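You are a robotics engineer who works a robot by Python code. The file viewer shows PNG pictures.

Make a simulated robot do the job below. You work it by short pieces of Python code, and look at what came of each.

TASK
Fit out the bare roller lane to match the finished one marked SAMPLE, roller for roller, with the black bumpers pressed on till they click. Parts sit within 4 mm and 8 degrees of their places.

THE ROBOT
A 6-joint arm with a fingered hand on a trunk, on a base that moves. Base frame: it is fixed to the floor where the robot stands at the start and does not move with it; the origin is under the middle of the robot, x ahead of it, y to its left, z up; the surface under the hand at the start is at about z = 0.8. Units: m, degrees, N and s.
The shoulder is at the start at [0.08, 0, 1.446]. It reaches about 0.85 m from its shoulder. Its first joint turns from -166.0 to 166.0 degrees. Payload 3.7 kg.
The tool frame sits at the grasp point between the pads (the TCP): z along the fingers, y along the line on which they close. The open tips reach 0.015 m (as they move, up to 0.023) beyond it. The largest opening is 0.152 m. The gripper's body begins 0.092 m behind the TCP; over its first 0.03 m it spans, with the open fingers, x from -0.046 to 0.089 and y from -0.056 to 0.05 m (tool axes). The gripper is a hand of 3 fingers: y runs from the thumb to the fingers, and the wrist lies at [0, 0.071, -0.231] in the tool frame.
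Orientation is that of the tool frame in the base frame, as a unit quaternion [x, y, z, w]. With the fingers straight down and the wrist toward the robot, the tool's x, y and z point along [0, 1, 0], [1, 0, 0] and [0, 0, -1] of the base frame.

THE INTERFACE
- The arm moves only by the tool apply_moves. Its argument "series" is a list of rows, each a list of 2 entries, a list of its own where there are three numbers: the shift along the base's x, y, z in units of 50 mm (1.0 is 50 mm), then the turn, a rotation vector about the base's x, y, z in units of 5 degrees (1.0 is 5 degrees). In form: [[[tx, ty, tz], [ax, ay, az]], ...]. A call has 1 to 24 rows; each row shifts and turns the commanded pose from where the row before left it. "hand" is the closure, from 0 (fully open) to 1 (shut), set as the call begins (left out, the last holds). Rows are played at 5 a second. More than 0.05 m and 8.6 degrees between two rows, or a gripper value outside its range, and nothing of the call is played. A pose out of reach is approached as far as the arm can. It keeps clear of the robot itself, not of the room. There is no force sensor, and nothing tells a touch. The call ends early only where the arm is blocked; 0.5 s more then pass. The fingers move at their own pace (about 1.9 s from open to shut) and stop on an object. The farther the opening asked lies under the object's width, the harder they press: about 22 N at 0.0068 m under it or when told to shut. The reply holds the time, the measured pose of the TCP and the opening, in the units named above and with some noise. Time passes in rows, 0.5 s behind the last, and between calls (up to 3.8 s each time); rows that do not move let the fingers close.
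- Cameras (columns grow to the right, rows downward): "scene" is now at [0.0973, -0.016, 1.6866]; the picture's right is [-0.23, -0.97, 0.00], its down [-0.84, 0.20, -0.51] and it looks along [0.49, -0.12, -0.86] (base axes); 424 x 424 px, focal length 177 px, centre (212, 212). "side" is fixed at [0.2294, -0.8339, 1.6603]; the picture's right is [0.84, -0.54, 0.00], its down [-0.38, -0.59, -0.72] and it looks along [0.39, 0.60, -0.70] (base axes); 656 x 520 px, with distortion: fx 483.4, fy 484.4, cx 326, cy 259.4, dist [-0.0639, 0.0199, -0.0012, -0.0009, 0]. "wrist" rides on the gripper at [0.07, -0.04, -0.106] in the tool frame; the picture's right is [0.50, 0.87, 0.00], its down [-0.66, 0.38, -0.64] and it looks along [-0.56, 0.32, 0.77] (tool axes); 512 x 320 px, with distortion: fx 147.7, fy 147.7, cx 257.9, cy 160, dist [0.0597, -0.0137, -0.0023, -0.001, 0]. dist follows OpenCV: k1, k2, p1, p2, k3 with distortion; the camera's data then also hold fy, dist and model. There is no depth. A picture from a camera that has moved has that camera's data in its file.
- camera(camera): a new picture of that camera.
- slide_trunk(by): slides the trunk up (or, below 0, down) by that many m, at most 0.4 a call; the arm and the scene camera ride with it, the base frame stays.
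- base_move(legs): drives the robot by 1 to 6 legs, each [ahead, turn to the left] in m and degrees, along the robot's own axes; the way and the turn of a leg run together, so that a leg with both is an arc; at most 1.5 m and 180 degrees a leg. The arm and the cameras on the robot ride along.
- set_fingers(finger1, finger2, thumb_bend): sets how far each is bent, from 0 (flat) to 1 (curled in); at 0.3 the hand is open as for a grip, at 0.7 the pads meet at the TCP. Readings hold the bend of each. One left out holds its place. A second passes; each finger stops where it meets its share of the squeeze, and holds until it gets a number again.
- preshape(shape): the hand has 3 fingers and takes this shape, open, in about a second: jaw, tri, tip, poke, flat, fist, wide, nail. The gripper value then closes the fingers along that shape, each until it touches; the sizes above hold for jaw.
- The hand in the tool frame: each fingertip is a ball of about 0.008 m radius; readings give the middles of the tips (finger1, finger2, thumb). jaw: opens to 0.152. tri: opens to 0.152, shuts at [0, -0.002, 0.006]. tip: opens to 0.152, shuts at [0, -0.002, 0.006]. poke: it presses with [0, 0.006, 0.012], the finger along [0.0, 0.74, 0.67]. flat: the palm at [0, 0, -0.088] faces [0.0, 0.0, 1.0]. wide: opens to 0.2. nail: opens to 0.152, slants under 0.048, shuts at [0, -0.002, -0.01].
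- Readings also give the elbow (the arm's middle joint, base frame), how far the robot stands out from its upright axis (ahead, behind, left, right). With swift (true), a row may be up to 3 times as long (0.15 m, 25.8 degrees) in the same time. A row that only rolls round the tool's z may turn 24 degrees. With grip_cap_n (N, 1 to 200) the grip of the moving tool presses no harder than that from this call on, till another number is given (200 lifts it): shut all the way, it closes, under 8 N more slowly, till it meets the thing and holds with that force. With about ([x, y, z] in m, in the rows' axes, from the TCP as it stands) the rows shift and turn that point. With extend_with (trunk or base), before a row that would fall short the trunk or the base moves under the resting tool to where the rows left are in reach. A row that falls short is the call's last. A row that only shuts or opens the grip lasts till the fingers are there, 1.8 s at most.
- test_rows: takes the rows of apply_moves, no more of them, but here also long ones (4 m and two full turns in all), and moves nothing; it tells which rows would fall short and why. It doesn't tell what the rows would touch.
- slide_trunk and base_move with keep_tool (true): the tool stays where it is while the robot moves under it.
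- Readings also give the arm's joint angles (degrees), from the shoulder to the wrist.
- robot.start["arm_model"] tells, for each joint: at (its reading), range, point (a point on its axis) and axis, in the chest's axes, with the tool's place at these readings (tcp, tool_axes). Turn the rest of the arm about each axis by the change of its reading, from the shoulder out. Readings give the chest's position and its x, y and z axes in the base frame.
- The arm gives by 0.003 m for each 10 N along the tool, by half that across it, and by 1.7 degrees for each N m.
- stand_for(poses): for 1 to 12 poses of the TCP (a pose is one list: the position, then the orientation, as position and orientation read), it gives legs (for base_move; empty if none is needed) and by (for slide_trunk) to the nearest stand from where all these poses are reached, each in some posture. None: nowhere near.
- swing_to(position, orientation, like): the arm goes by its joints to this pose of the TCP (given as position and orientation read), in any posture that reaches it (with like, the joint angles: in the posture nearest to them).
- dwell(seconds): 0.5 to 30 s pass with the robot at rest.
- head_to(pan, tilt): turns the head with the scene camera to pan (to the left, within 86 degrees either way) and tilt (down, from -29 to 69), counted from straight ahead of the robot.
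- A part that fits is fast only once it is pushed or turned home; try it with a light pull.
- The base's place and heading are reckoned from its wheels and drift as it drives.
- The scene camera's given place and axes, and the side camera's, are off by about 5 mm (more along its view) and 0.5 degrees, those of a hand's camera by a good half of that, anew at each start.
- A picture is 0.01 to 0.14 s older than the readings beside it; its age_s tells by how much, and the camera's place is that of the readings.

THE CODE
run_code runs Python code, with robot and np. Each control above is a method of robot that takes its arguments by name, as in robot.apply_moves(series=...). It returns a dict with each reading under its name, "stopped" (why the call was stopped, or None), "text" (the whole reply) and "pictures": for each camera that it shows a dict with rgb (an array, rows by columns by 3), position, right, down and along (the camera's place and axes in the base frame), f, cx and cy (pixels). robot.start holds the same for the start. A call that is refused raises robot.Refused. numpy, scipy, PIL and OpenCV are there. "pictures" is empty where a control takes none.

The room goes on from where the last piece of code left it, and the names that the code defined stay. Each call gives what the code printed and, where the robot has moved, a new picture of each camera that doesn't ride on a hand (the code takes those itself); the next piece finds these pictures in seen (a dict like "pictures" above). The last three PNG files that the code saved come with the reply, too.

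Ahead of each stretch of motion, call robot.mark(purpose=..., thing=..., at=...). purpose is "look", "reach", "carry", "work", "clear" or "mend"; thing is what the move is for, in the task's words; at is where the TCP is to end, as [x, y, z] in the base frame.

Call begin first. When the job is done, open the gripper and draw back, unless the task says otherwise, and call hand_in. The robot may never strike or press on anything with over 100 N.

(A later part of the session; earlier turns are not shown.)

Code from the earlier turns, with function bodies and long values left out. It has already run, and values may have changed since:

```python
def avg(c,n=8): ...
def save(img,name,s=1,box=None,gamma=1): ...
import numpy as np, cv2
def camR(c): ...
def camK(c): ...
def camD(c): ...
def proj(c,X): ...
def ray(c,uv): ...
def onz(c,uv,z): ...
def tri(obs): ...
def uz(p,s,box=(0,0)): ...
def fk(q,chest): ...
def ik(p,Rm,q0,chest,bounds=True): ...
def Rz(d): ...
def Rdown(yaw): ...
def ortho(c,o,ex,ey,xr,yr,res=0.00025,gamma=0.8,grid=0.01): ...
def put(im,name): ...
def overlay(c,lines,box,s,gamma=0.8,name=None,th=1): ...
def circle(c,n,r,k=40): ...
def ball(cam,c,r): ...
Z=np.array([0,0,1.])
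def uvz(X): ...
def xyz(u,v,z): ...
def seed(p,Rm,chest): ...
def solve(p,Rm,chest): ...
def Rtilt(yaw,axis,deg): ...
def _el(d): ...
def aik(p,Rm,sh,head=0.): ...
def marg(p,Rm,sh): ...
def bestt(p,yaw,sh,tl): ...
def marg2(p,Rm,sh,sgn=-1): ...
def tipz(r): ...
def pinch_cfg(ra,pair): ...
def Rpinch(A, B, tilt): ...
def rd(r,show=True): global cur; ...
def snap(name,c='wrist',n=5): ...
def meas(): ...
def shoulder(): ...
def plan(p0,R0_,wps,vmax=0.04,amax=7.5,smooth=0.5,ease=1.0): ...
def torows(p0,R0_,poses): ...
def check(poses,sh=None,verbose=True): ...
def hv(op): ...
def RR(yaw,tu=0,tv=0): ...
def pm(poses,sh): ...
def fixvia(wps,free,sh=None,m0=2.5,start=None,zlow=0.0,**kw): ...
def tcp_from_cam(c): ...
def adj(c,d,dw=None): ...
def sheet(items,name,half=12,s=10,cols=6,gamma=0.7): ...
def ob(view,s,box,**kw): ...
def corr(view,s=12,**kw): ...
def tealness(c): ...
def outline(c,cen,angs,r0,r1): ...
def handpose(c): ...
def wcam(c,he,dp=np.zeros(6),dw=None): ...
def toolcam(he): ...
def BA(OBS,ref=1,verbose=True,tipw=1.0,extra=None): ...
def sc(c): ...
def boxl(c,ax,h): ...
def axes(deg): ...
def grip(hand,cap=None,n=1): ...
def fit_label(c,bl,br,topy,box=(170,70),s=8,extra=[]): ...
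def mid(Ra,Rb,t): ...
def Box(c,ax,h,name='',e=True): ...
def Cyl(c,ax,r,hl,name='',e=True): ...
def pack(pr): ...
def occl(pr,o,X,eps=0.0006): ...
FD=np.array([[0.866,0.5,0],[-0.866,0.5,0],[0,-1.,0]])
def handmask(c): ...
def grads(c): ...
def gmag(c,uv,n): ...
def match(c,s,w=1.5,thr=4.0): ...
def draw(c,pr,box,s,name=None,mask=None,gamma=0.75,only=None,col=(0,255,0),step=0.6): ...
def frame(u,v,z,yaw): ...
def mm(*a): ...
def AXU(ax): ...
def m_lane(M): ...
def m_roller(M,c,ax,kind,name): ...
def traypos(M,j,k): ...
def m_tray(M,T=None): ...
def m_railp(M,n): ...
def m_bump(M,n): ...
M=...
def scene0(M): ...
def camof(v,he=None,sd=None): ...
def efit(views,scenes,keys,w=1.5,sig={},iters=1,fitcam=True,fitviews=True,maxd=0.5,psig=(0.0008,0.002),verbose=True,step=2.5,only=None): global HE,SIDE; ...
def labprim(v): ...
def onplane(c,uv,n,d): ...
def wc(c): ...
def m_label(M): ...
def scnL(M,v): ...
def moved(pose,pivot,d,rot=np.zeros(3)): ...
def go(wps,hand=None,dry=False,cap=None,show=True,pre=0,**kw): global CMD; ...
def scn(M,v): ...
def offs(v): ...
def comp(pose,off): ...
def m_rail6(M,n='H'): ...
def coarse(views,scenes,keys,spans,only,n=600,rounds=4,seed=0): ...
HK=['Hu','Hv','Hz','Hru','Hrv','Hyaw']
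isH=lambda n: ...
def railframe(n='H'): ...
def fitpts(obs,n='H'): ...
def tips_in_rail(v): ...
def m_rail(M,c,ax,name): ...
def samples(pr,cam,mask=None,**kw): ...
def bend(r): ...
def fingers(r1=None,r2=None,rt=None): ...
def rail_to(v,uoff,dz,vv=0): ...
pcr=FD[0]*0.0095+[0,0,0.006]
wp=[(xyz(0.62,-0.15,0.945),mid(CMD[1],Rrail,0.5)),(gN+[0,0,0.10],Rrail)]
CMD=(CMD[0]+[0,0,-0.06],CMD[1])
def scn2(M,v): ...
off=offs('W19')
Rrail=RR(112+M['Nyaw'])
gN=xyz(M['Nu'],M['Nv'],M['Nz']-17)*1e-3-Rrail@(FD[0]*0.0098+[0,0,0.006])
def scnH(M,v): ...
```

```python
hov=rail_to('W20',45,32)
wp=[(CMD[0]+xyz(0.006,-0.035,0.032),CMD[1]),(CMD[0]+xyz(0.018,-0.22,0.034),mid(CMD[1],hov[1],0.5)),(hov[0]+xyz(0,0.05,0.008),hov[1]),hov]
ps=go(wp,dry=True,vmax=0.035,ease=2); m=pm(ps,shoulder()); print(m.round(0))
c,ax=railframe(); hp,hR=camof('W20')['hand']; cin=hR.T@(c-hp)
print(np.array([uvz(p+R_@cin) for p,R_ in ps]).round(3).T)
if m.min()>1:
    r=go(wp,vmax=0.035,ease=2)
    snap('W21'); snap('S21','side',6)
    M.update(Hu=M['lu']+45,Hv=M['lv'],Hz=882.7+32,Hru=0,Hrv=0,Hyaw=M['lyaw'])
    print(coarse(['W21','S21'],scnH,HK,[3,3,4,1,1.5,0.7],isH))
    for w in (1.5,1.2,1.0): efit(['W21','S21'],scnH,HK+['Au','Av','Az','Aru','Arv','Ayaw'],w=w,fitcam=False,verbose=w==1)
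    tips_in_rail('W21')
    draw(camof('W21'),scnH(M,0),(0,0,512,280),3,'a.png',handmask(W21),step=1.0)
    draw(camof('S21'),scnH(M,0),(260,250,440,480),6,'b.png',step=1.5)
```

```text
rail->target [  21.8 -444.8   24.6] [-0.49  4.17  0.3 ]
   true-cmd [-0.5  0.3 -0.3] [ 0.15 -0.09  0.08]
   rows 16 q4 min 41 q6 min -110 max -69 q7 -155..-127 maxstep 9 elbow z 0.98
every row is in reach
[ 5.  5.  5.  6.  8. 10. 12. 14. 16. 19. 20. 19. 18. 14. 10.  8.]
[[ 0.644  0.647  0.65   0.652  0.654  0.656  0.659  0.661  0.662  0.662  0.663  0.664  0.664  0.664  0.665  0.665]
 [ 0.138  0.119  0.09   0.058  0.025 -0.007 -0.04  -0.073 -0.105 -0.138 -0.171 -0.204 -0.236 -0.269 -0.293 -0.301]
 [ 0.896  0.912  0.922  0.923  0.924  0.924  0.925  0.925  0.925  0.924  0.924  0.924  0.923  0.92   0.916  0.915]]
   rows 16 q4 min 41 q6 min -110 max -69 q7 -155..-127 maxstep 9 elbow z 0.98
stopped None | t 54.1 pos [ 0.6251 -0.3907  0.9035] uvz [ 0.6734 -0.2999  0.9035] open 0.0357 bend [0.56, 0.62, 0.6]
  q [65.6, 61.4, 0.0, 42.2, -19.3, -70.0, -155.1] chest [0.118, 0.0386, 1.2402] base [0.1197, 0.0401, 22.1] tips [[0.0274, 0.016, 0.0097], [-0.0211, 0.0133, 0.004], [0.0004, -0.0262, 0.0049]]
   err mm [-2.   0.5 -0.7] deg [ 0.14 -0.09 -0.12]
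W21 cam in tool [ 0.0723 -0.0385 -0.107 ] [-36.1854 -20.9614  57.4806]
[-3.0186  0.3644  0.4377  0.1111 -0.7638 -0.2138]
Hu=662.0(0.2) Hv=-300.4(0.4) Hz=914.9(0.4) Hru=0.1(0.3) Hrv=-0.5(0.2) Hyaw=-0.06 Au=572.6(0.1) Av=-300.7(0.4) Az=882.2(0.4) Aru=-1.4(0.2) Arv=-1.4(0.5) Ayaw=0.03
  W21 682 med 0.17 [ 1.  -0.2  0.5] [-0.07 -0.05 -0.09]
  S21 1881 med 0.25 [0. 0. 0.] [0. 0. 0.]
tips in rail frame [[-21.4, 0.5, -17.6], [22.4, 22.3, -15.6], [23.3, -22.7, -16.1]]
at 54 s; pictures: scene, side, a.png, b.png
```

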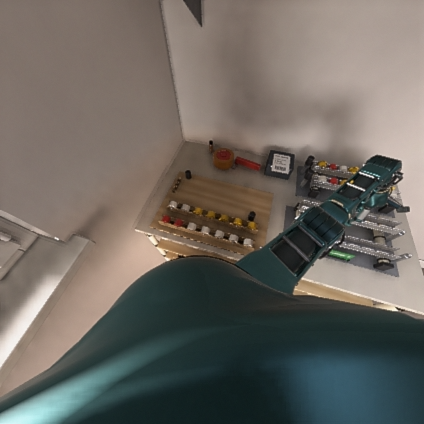

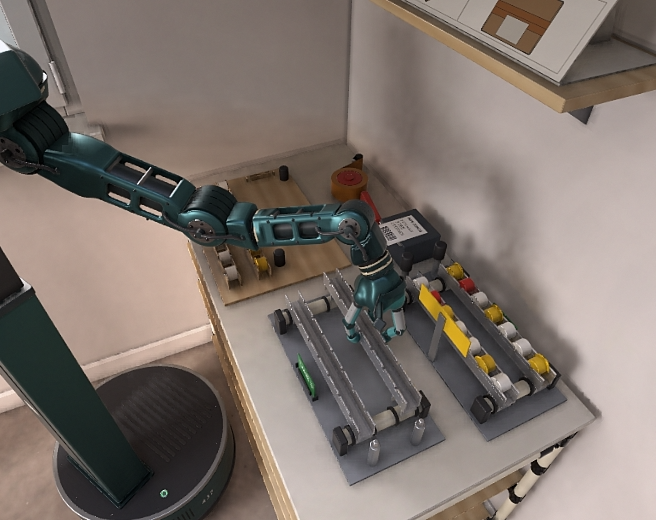

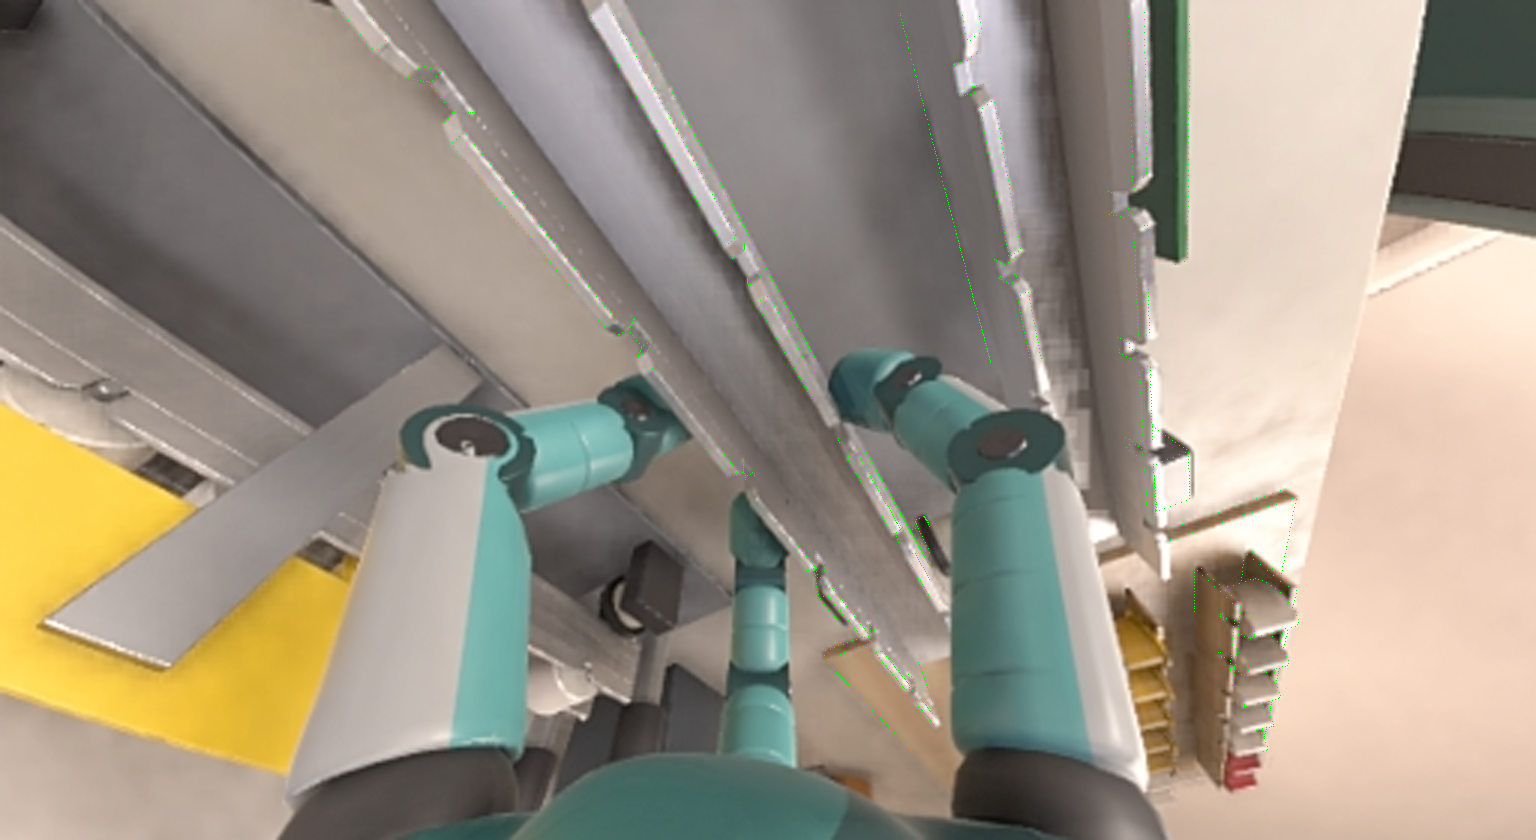

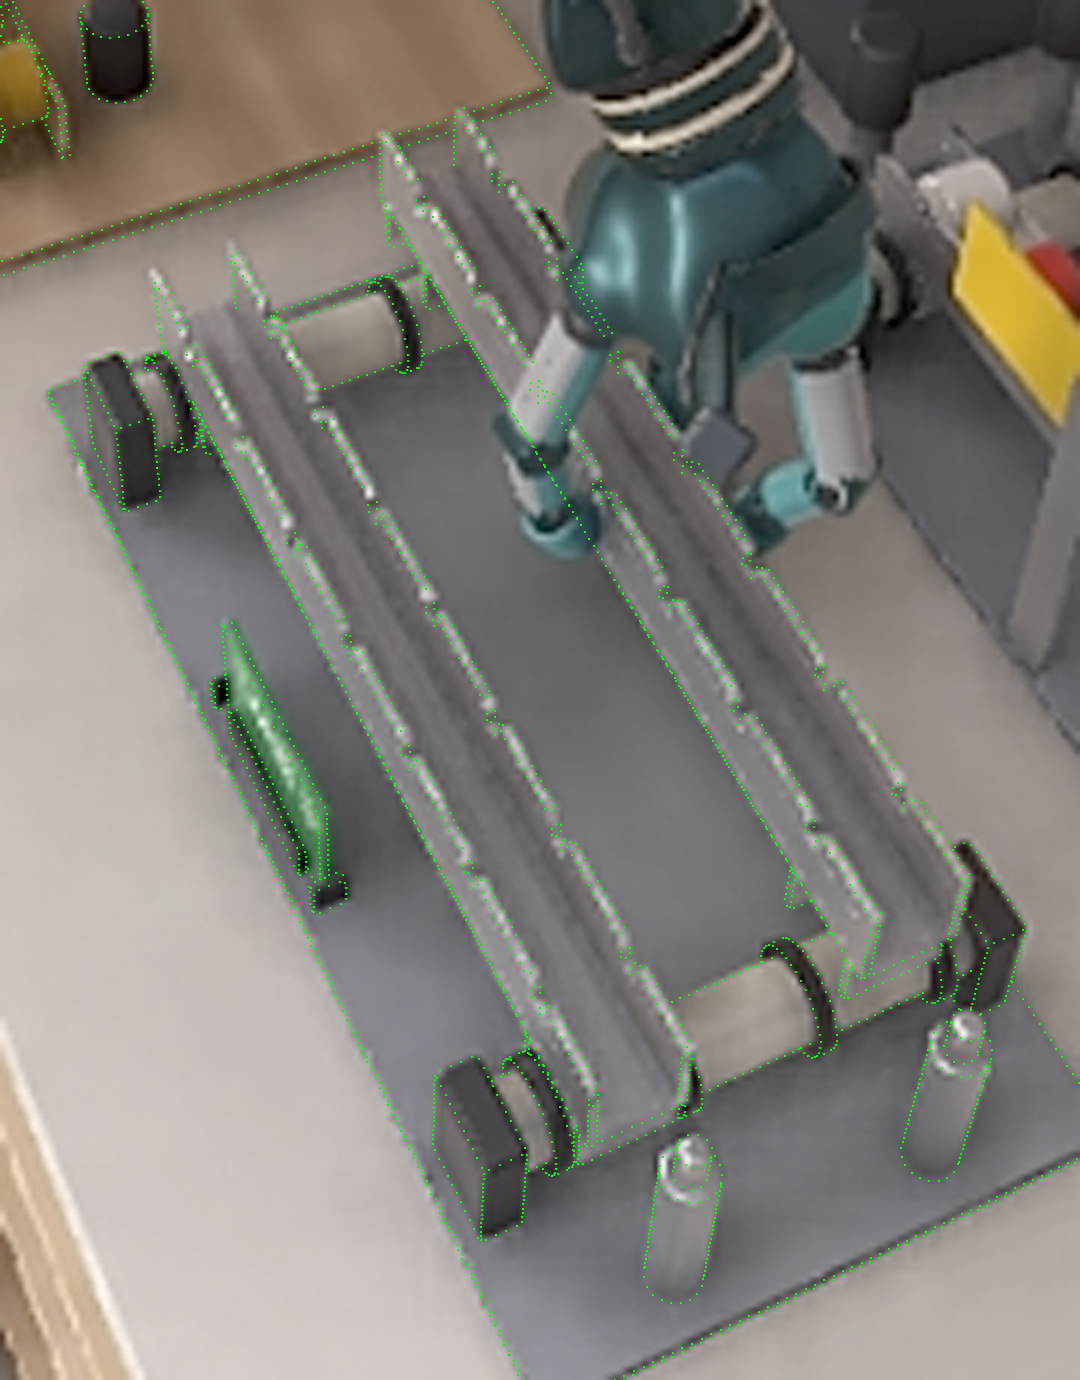

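```python
AK=['Au','Av','Az','Aru','Arv','Ayaw']
ims=[]
for ru in (0,-1.4):
    M.update(Aru=ru,Arv=0,Az=882.5,Av=-300.6)
    ims.append(np.hstack([draw(camof('S21'),scnH(M,0),(275,280,320,335),10,step=0.8),draw(camof('S21'),scnH(M,0),(340,405,385,460),10,step=0.8),draw(camof('W21'),scnH(M,0),(360,145,405,200),10,step=0.8)]))
put(np.vstack(ims),'a.png')
M.update(Aru=0)
for w in (1.0,1.0,0.8): efit(['W21','S21'],scnH,HK+AK,w=w,fitcam=False,verbose=w==0.8)
save(S21['rgb'],'b.png',14,(325,385,425,465),0.7)
```

```text
Hu=661.9(0.2) Hv=-300.4(0.4) Hz=914.8(0.5) Hru=0.0(0.3) Hrv=-0.5(0.2) Hyaw=-0.05 Au=572.5(0.1) Av=-300.9(0.4) Az=883.8(0.4) Aru=-0.3(0.2) Arv=-0.4(0.4) Ayaw=0.28
  W21 747 med 0.18 [ 0.9 -0.2  0.4] [-0.06 -0.06 -0.08]
  S21 1813 med 0.20 [0. 0. 0.] [0. 0. 0.]
at 54 s; pictures: a.png, b.png
```

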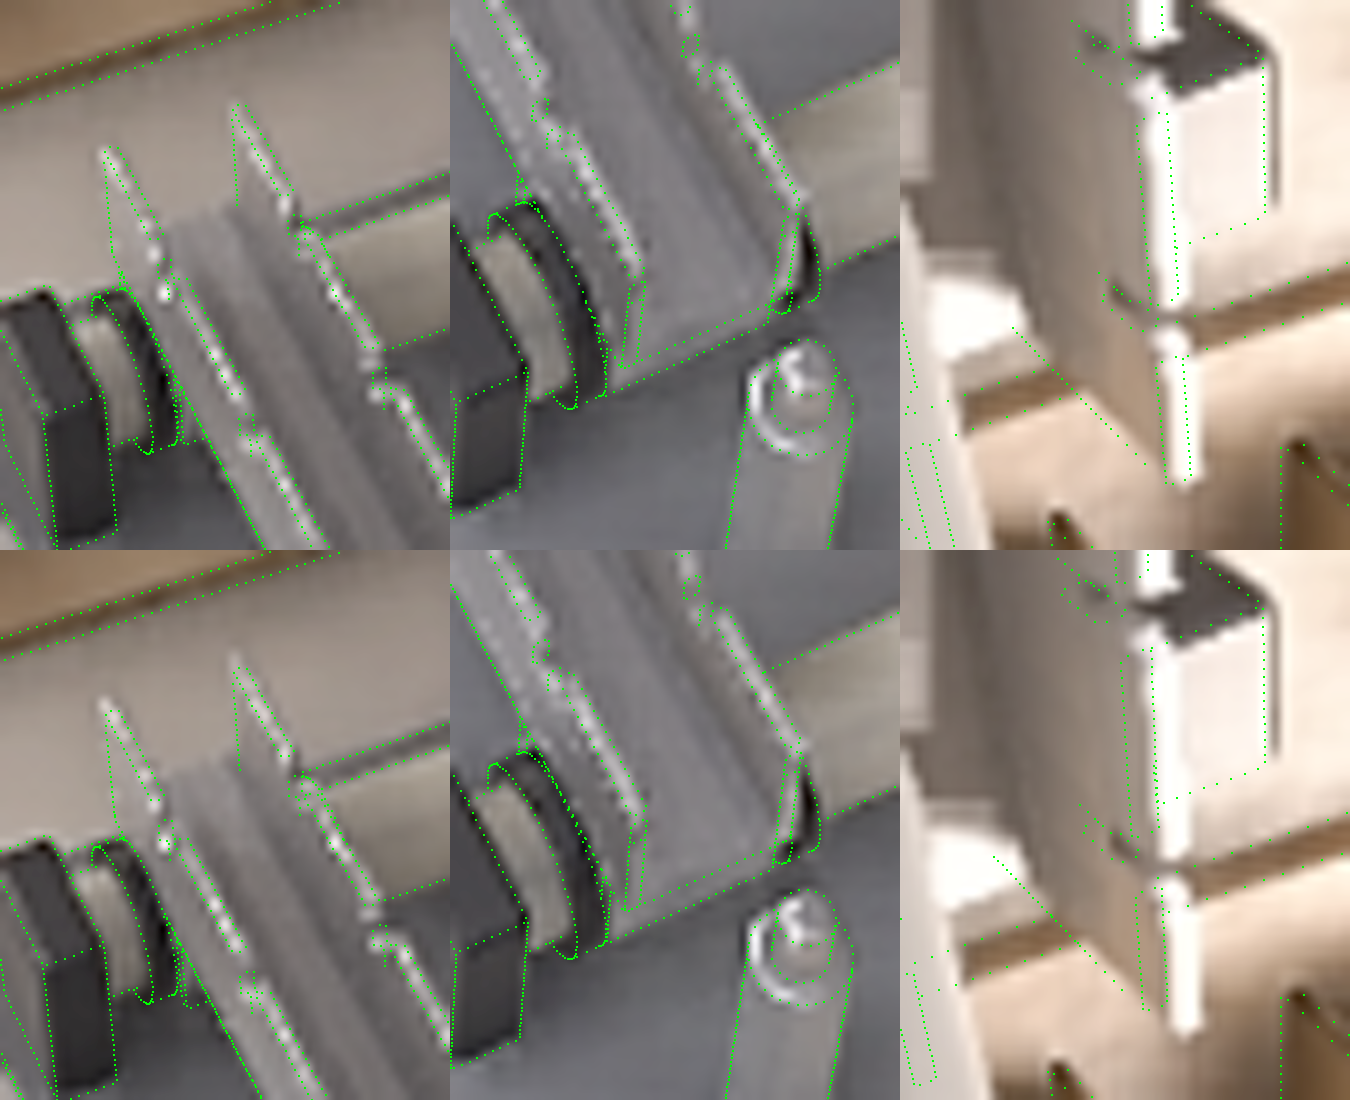

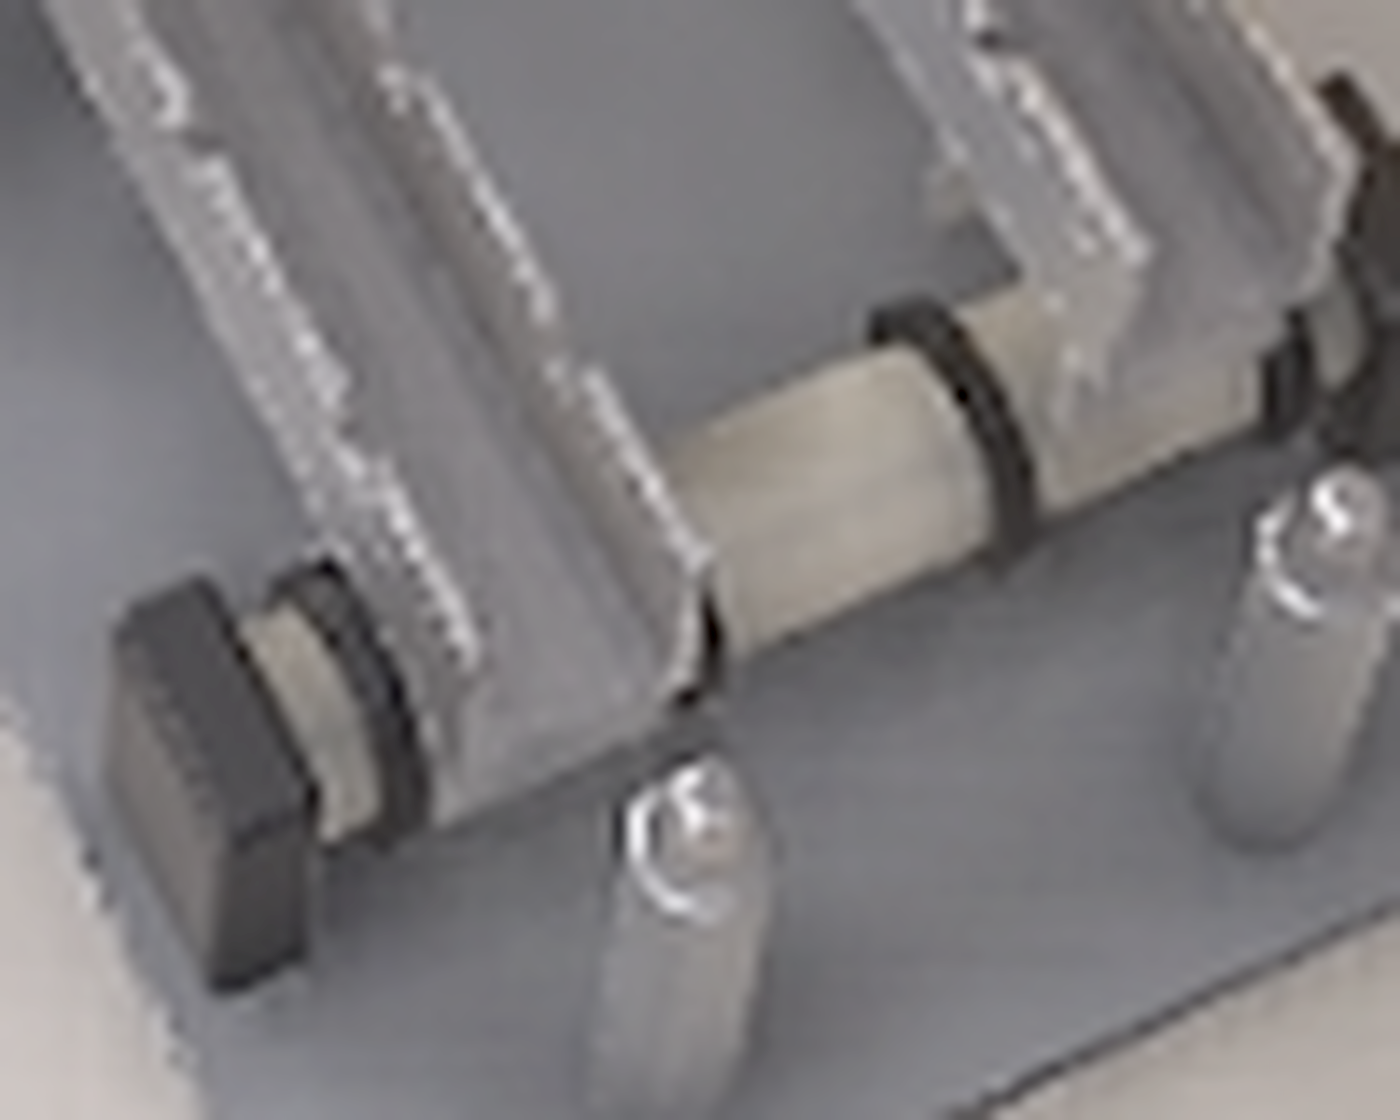

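```python
g=rail_to('W21',45,0.0)
r=go([(g[0]+[0,0,0.024],g[1]),g],vmax=0.008,smooth=0.3)
snap('W22'); snap('S22','side',6)
M.update(Hu=M['lu']+45,Hv=M['lv'],Hz=883.3,Hru=0,Hrv=0,Hyaw=M['lyaw'])
print(coarse(['W22','S22'],scnH,HK,[2,1,2,0.5,1,0.4],isH))
for w in (1.2,1.0,0.8): efit(['W22','S22'],scnH,HK+AK,w=w,fitcam=False,verbose=w==0.8)
tips_in_rail('W22')
draw(camof('S22'),scnH(M,0),(260,250,440,480),6,'b.png',step=2.5);
```

```text
rail->target [  2.1   0.1 -31.9] [-0.01  0.53  0.24]
   true-cmd [-2.4  0.3  0.3] [ 0.04 -0.16 -0.23]
   rows 6 q4 min 32 q6 min -69 max -62 q7 -155..-152 maxstep 3 elbow z 1.11
stopped None | t 55.6 pos [ 0.6292 -0.3916  0.8777] uvz [ 0.6776 -0.3002  0.8777] open 0.0354 bend [0.56, 0.63, 0.6]
  q [65.2, 63.0, 0.0, 32.6, -20.9, -62.5, -152.4] chest [0.1168, 0.0403, 1.2404] base [0.1197, 0.0401, 22.1] tips [[0.0285, 0.016, 0.0096], [-0.0212, 0.0114, 0.0038], [0.0001, -0.0252, 0.0056]]
   err mm [0.1 0.1 5.5] deg [-0.35 -0.19  0.12]
W22 cam in tool [ 0.0711 -0.0384 -0.1053] [-36.3037 -21.0631  57.439 ]
[ 1.9345  0.5147  1.4399 -0.2796  0.8075  0.8247]
Hu=665.9(0.2) Hv=-299.8(0.4) Hz=884.9(0.5) Hru=-1.0(0.3) Hrv=0.2(0.3) Hyaw=1.12 Au=572.5(0.1) Av=-300.7(0.4) Az=883.7(0.2) Aru=-0.2(0.1) Arv=-0.0(0.3) Ayaw=0.33
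  W22 810 med 0.20 [ 0.3 -0.2  0.4] [-0.08 -0.07 -0.08]
  S22 1743 med 0.20 [0. 0. 0.] [0. 0. 0.]
tips in rail frame [[-22.1, -0.1, -14.2], [23.9, 20.0, -11.7], [23.0, -22.3, -13.5]]
at 56 s; pictures: scene, side, b.png
```

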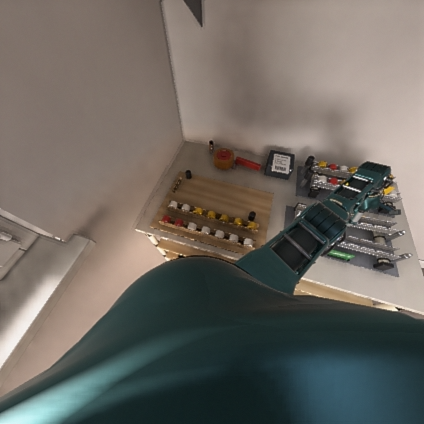

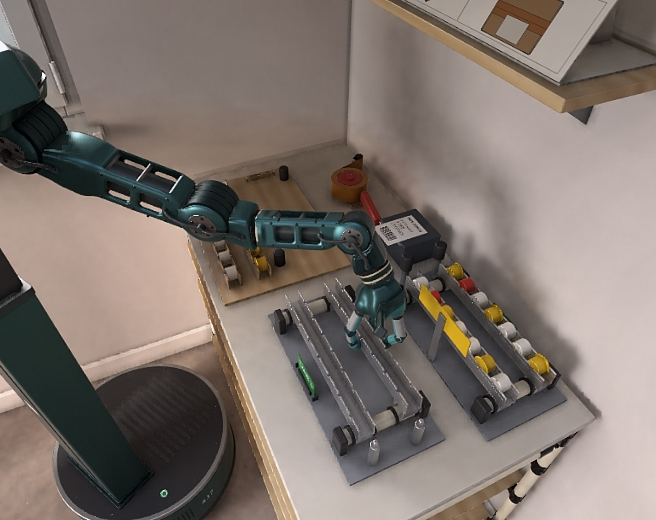

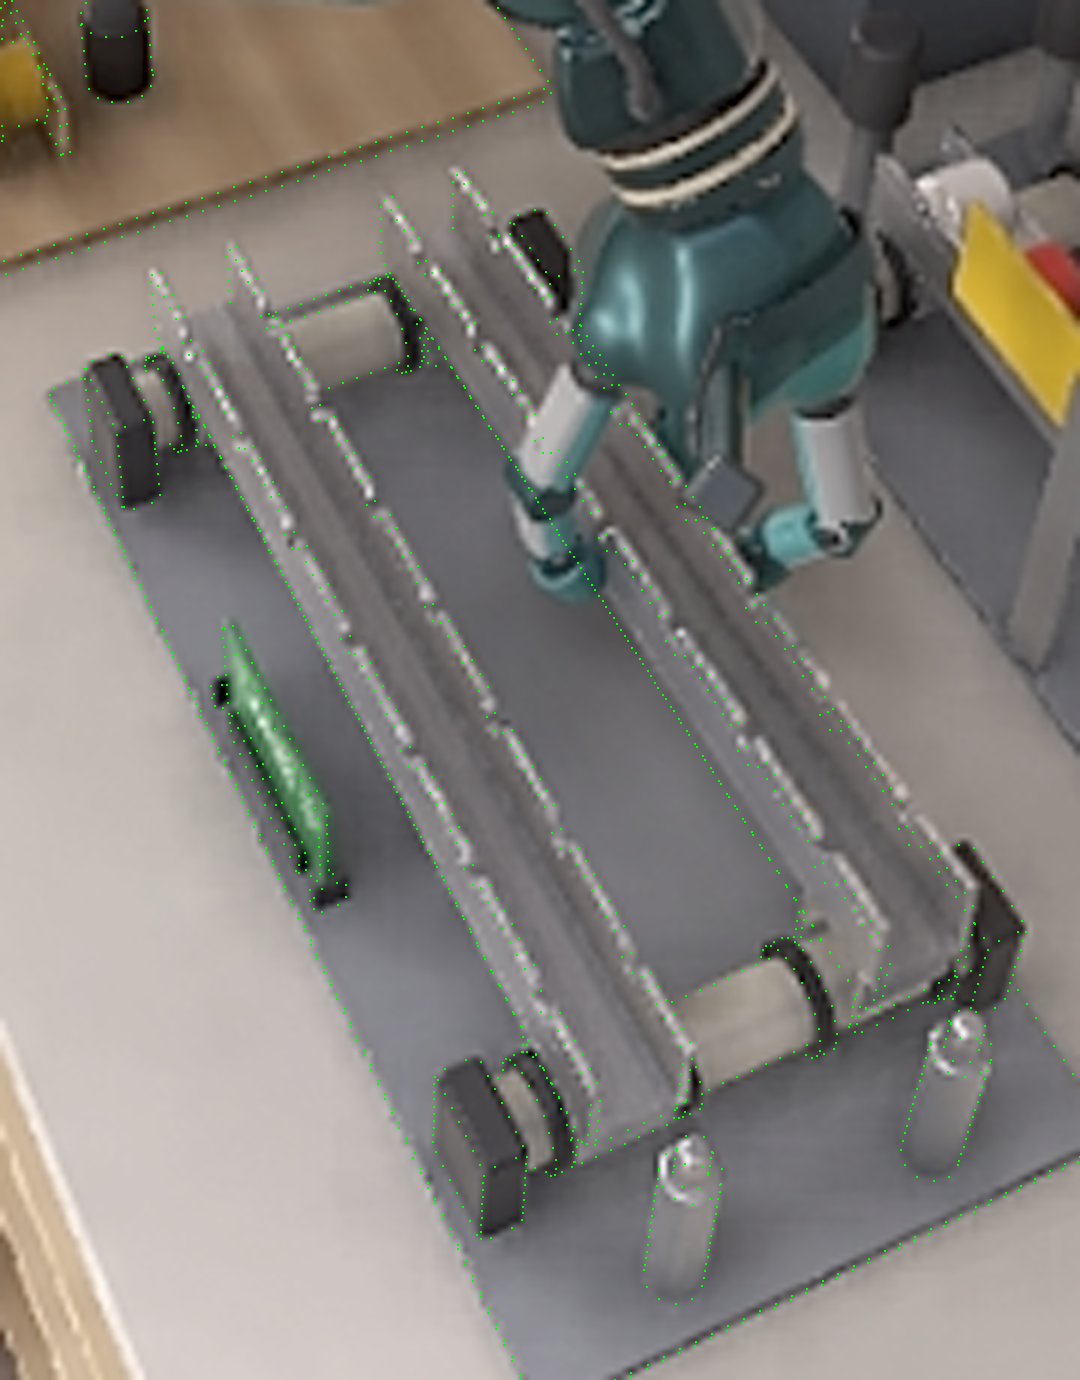

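```python
bx=(260,250)
M.update(Hz=888,Hru=-2.5,Hyaw=0.3)
fitpts([('S22',(-15,172,0),uz((387,202),6,bx)),('S22',(15,172,0),uz((456,172),6,bx)),('S22',(-15,-172,0),uz((886,932),6,bx)),('S22',(15,-172,0),uz((975,885),6,bx))])
M.update(Hz=888.5,Hru=-2.2,Hyaw=0.3,Hu=665.3,Hrv=0)
print(coarse(['W22','S22'],scnH,HK,[1.5,1.5,2,1.2,1.5,0.6],isH))
for w in (1.2,1.0,0.8): efit(['W22','S22'],scnH,HK,w=w,fitcam=False,verbose=w==0.8)
tips_in_rail('W22')
draw(camof('W22'),scnH(M,0),(0,0,512,280),3,'a.png',handmask(W22),step=1.0)
put(np.hstack([draw(camof('S22'),scnH(M,0),(375,375,440,435),11,step=0.8),overlay(S22,[],(375,375,440,435),11,0.7)]),'b.png')
put(np.hstack([draw(camof('S22'),scnH(M,0),(305,265,370,325),11,step=0.8),overlay(S22,[],(305,265,370,325),11,0.7)]),'c.png')
```

```text
[ 666.4 -298.2  887.9   -3.8   -1.     0.9] [-0.4 -0.3  0.3  0.3  0.2 -0.4 -0.1  0.5  0.   0.2 -0.  -0.4 -0.4  0.2]
[-0.0145  0.4736  2.3018 -1.4378 -0.4297  0.5887]
Hu=665.2(0.1) Hv=-297.9(0.2) Hz=891.0(0.3) Hru=-3.4(0.2) Hrv=-0.3(0.2) Hyaw=0.96
  W22 850 med 0.18 [ 0.3 -0.2  0.4] [-0.06 -0.08 -0.09]
  S22 1817 med 0.20 [0. 0. 0.] [0. 0. 0.]
tips in rail frame [[-21.5, -1.2, -20.2], [24.4, 19.0, -17.3], [23.5, -23.2, -20.8]]
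at 56 s; pictures: a.png, b.png, c.png
```

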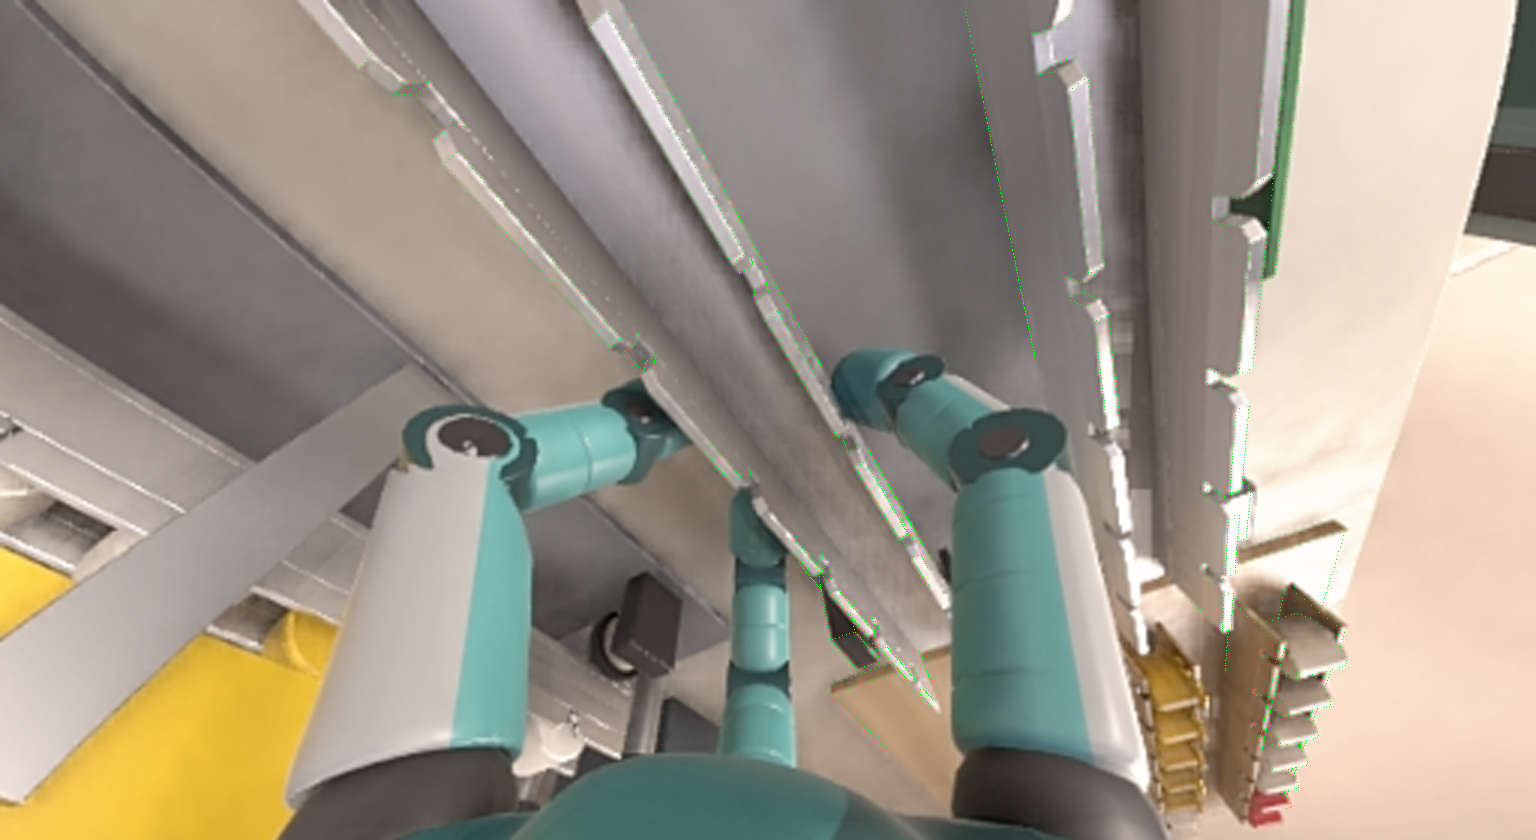

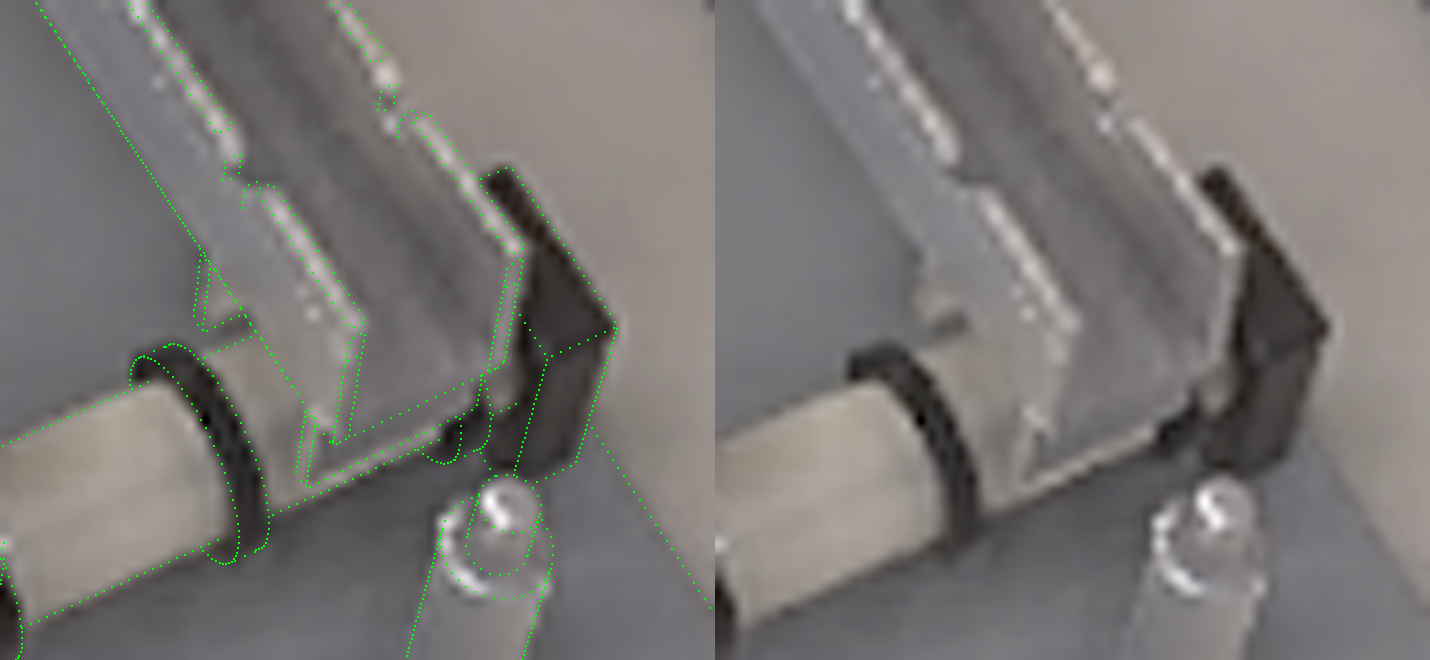

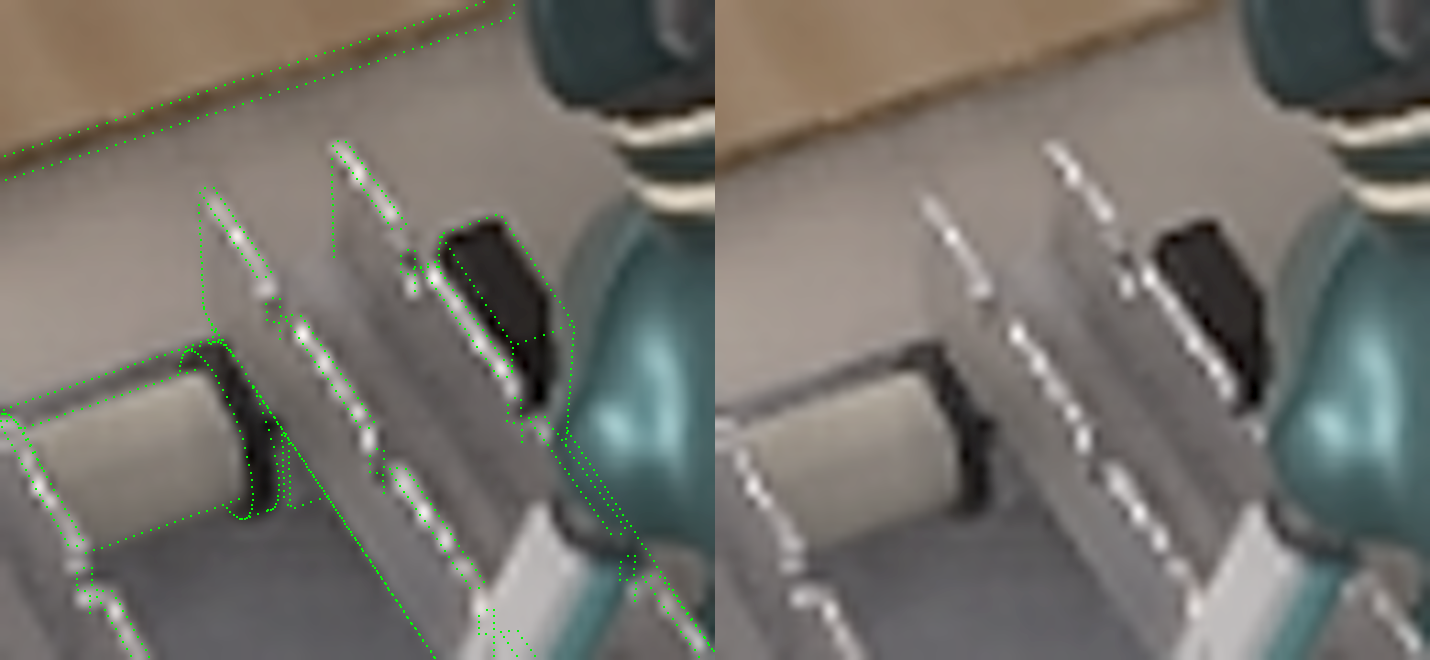

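```python
robot.mark(purpose='mend',thing='second roller rail',at=list(CMD[0]))
c,ax=railframe()
a=(CMD[0]+[0,0,0.008],CMD[1]); b=moved((CMD[0]+[0,0,0.011],CMD[1]),c,xyz(-0.0016,-0.001,0),Z*-0.8)
r=go([a,b],vmax=0.006,smooth=0.2)
snap('W23'); snap('S23','side',6)
M.update(Hz=895,Hru=-2,Hyaw=0.2,Hu=663.8,Hrv=0,Hv=-299.5)
print(coarse(['W23','S23'],scnH,HK,[1.5,1.5,3,2,1.5,0.6],isH,n=1000))
for w in (1.2,1.0,0.8): efit(['W23','S23'],scnH,HK,w=w,fitcam=False,verbose=w==0.8)
tips_in_rail('W23')
draw(camof('W23'),scnH(M,0),(80,0,400,280),4,'a.png',handmask(W23),step=1.0)
put(np.hstack([draw(camof('S23'),scnH(M,0),(375,375,440,435),11,step=0.8),draw(camof('S23'),scnH(M,0),(305,265,370,325),11,step=0.8)]),'b.png')
```

```text
rows 3 q4 min 30 q6 min -64 max -62 q7 -152..-152 maxstep 2 elbow z 1.12
stopped None | t 56.6 pos [ 0.6269 -0.3929  0.8832] uvz [ 0.6755 -0.3018  0.8832] open 0.0353 bend [0.56, 0.63, 0.6]
  q [65.5, 62.9, 0.0, 34.3, -20.4, -64.5, -152.9] chest [0.1187, 0.0409, 1.2405] base [0.1197, 0.0401, 22.1] tips [[0.0285, 0.016, 0.0096], [-0.0212, 0.0114, 0.0038], [0.0001, -0.0252, 0.0056]]
   err mm [-0.3 -0.3 -0. ] deg [ 0.18 -0.01  0.43]
W23 cam in tool [ 0.071  -0.0386 -0.1063] [-36.2366 -20.8885  57.4163]
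[-0.9463 -0.4279  0.958  -0.3113 -0.3315  0.2616]
Hu=663.4(0.2) Hv=-299.6(0.3) Hz=896.2(0.4) Hru=-2.5(0.2) Hrv=-0.6(0.2) Hyaw=0.38
  W23 831 med 0.17 [0.7 0.1 0.6] [-0.13 -0.1  -0.09]
  S23 1812 med 0.20 [0. 0. 0.] [0. 0. 0.]
tips in rail frame [[-21.6, -1.1, -19.0], [24.3, 19.2, -16.6], [23.5, -23.0, -19.9]]
at 57 s; pictures: scene, side, a.png, b.png
```

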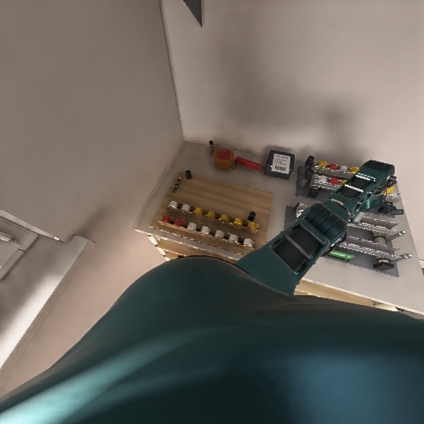

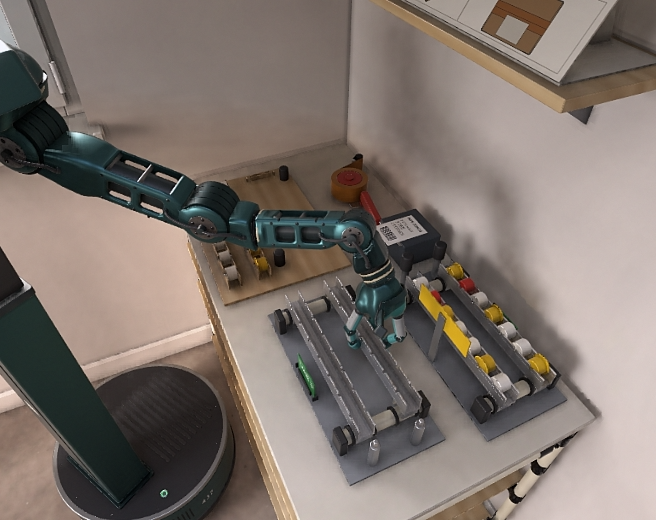

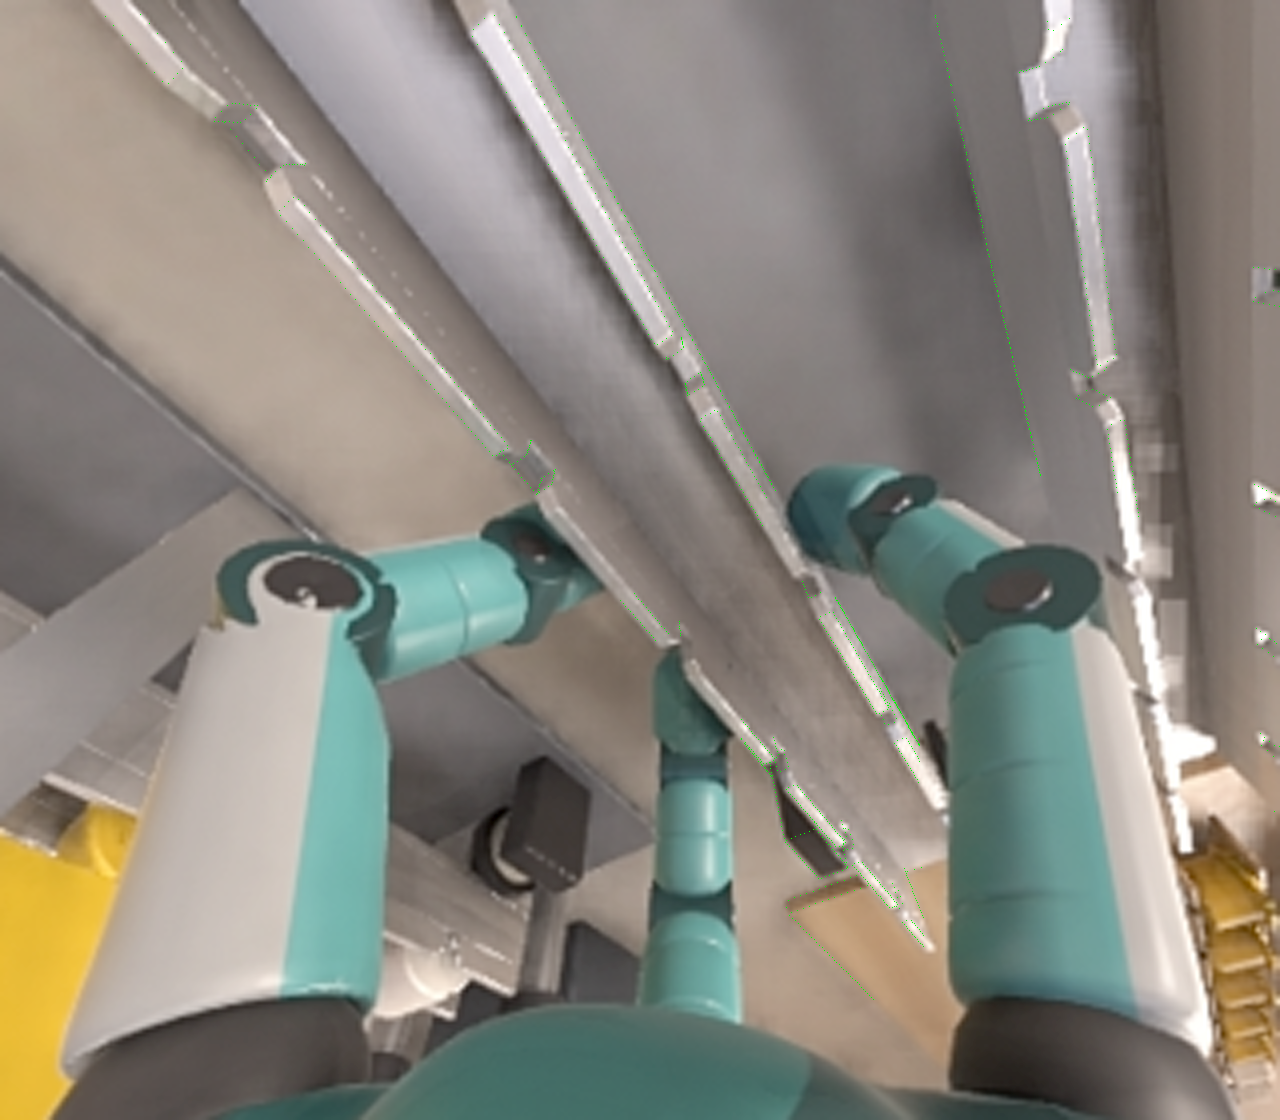

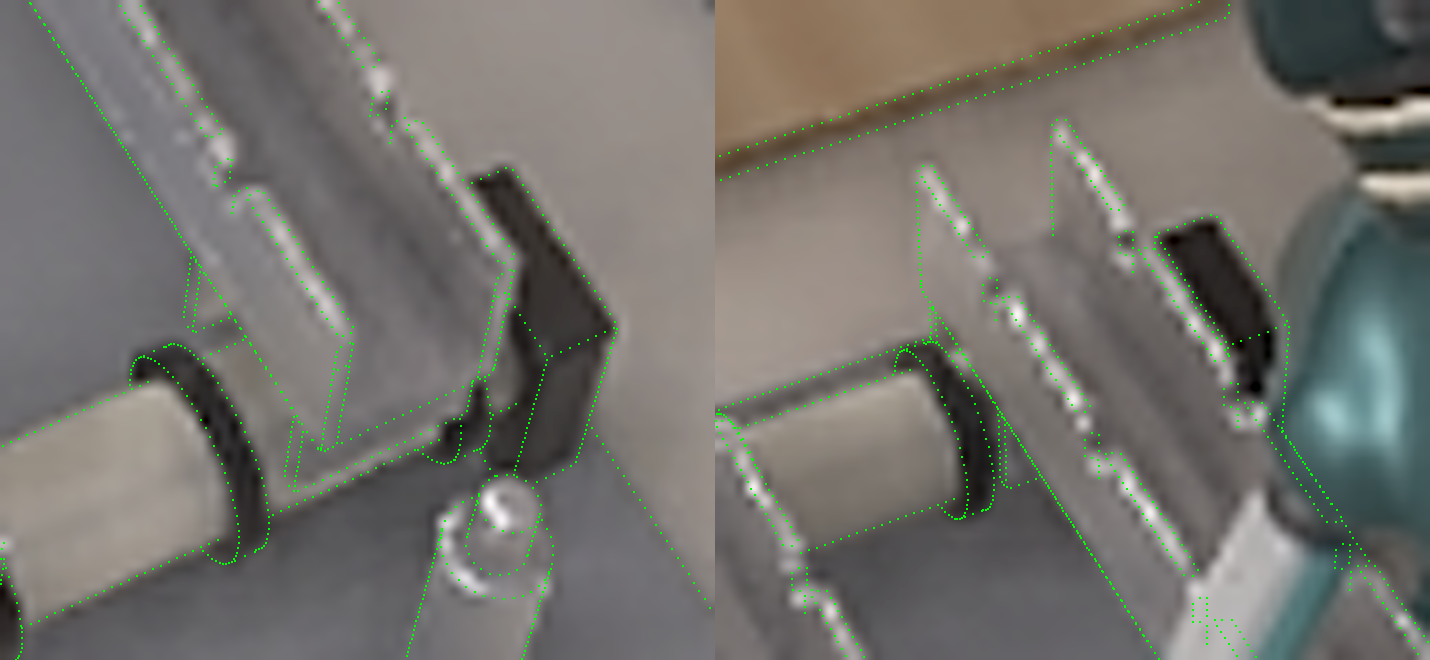

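```python
robot.mark(purpose='carry',thing='second roller rail',at=list(CMD[0]-[0,0,0.012]))
g=rail_to('W23',45-0.8,1.0)
print(marg2(g[0],g[1],shoulder()),aik(g[0],g[1],shoulder())[0])
if marg2(g[0],g[1],shoulder())<1:
    g=(g[0],mid(CMD[1],g[1],0.5)); print('half level',marg2(g[0],g[1],shoulder()))
r=go([g],vmax=0.004)
snap('W24'); snap('S24','side',6)
M.update(Hz=885,Hru=-0.5,Hyaw=0.2,Hu=663.8,Hrv=0,Hv=-300)
print(coarse(['W24','S24'],scnH,HK,[1.5,1.5,4,2,1.5,0.6],isH,n=1000))
for w in (1.2,1.0,0.8): efit(['W24','S24'],scnH,HK,w=w,fitcam=False,verbose=w==0.8)
tips_in_rail('W24')
put(np.hstack([draw(camof('S24'),scnH(M,0),(375,375,440,435),11,step=0.8),draw(camof('S24'),scnH(M,0),(305,265,370,325),11,step=0.8)]),'b.png')
```

```text
rail->target [ -0.2  -0.7 -12.3] [ 2.5   0.6  -0.19]
   true-cmd [-0.4  0.1  0.8] [ 0.04 -0.09  0.37]
-10.87229193429339 None
half level 0.2441110750956117
   rows 5 q4 min 24 q6 min -64 max -59 q7 -152..-150 maxstep 2 elbow z 1.12
stopped None | t 57.9 pos [ 0.6266 -0.3918  0.8688] uvz [ 0.675  -0.3008  0.8688] open 0.0357 bend [0.56, 0.63, 0.6]
  q [66.0, 65.8, 0.0, 25.4, -20.3, -60.0, -151.2] chest [0.1189, 0.0405, 1.2406] base [0.1197, 0.0401, 22.1] tips [[0.0285, 0.016, 0.0096], [-0.0212, 0.0114, 0.0038], [0.0001, -0.0252, 0.0056]]
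   err mm [-0.4  1.  -1.9] deg [ 0.4  -0.04  0.24]
W24 cam in tool [ 0.0726 -0.0403 -0.1071] [-36.247  -20.8773  57.4949]
[-1.6759 -0.3241 -2.569   0.3835 -0.2551  0.0759]
Hu=662.2(0.1) Hv=-300.7(0.2) Hz=883.5(0.3) Hru=-0.2(0.2) Hrv=-0.2(0.2) Hyaw=0.20
  W24 839 med 0.19 [ 0.1 -0.4  1.6] [-0.06 -0.01 -0.11]
  S24 1840 med 0.20 [0. 0. 0.] [0. 0. 0.]
tips in rail frame [[-21.6, -1.0, -19.2], [24.3, 19.2, -17.1], [23.4, -23.1, -19.8]]
at 58 s; pictures: scene, side, b.png
```

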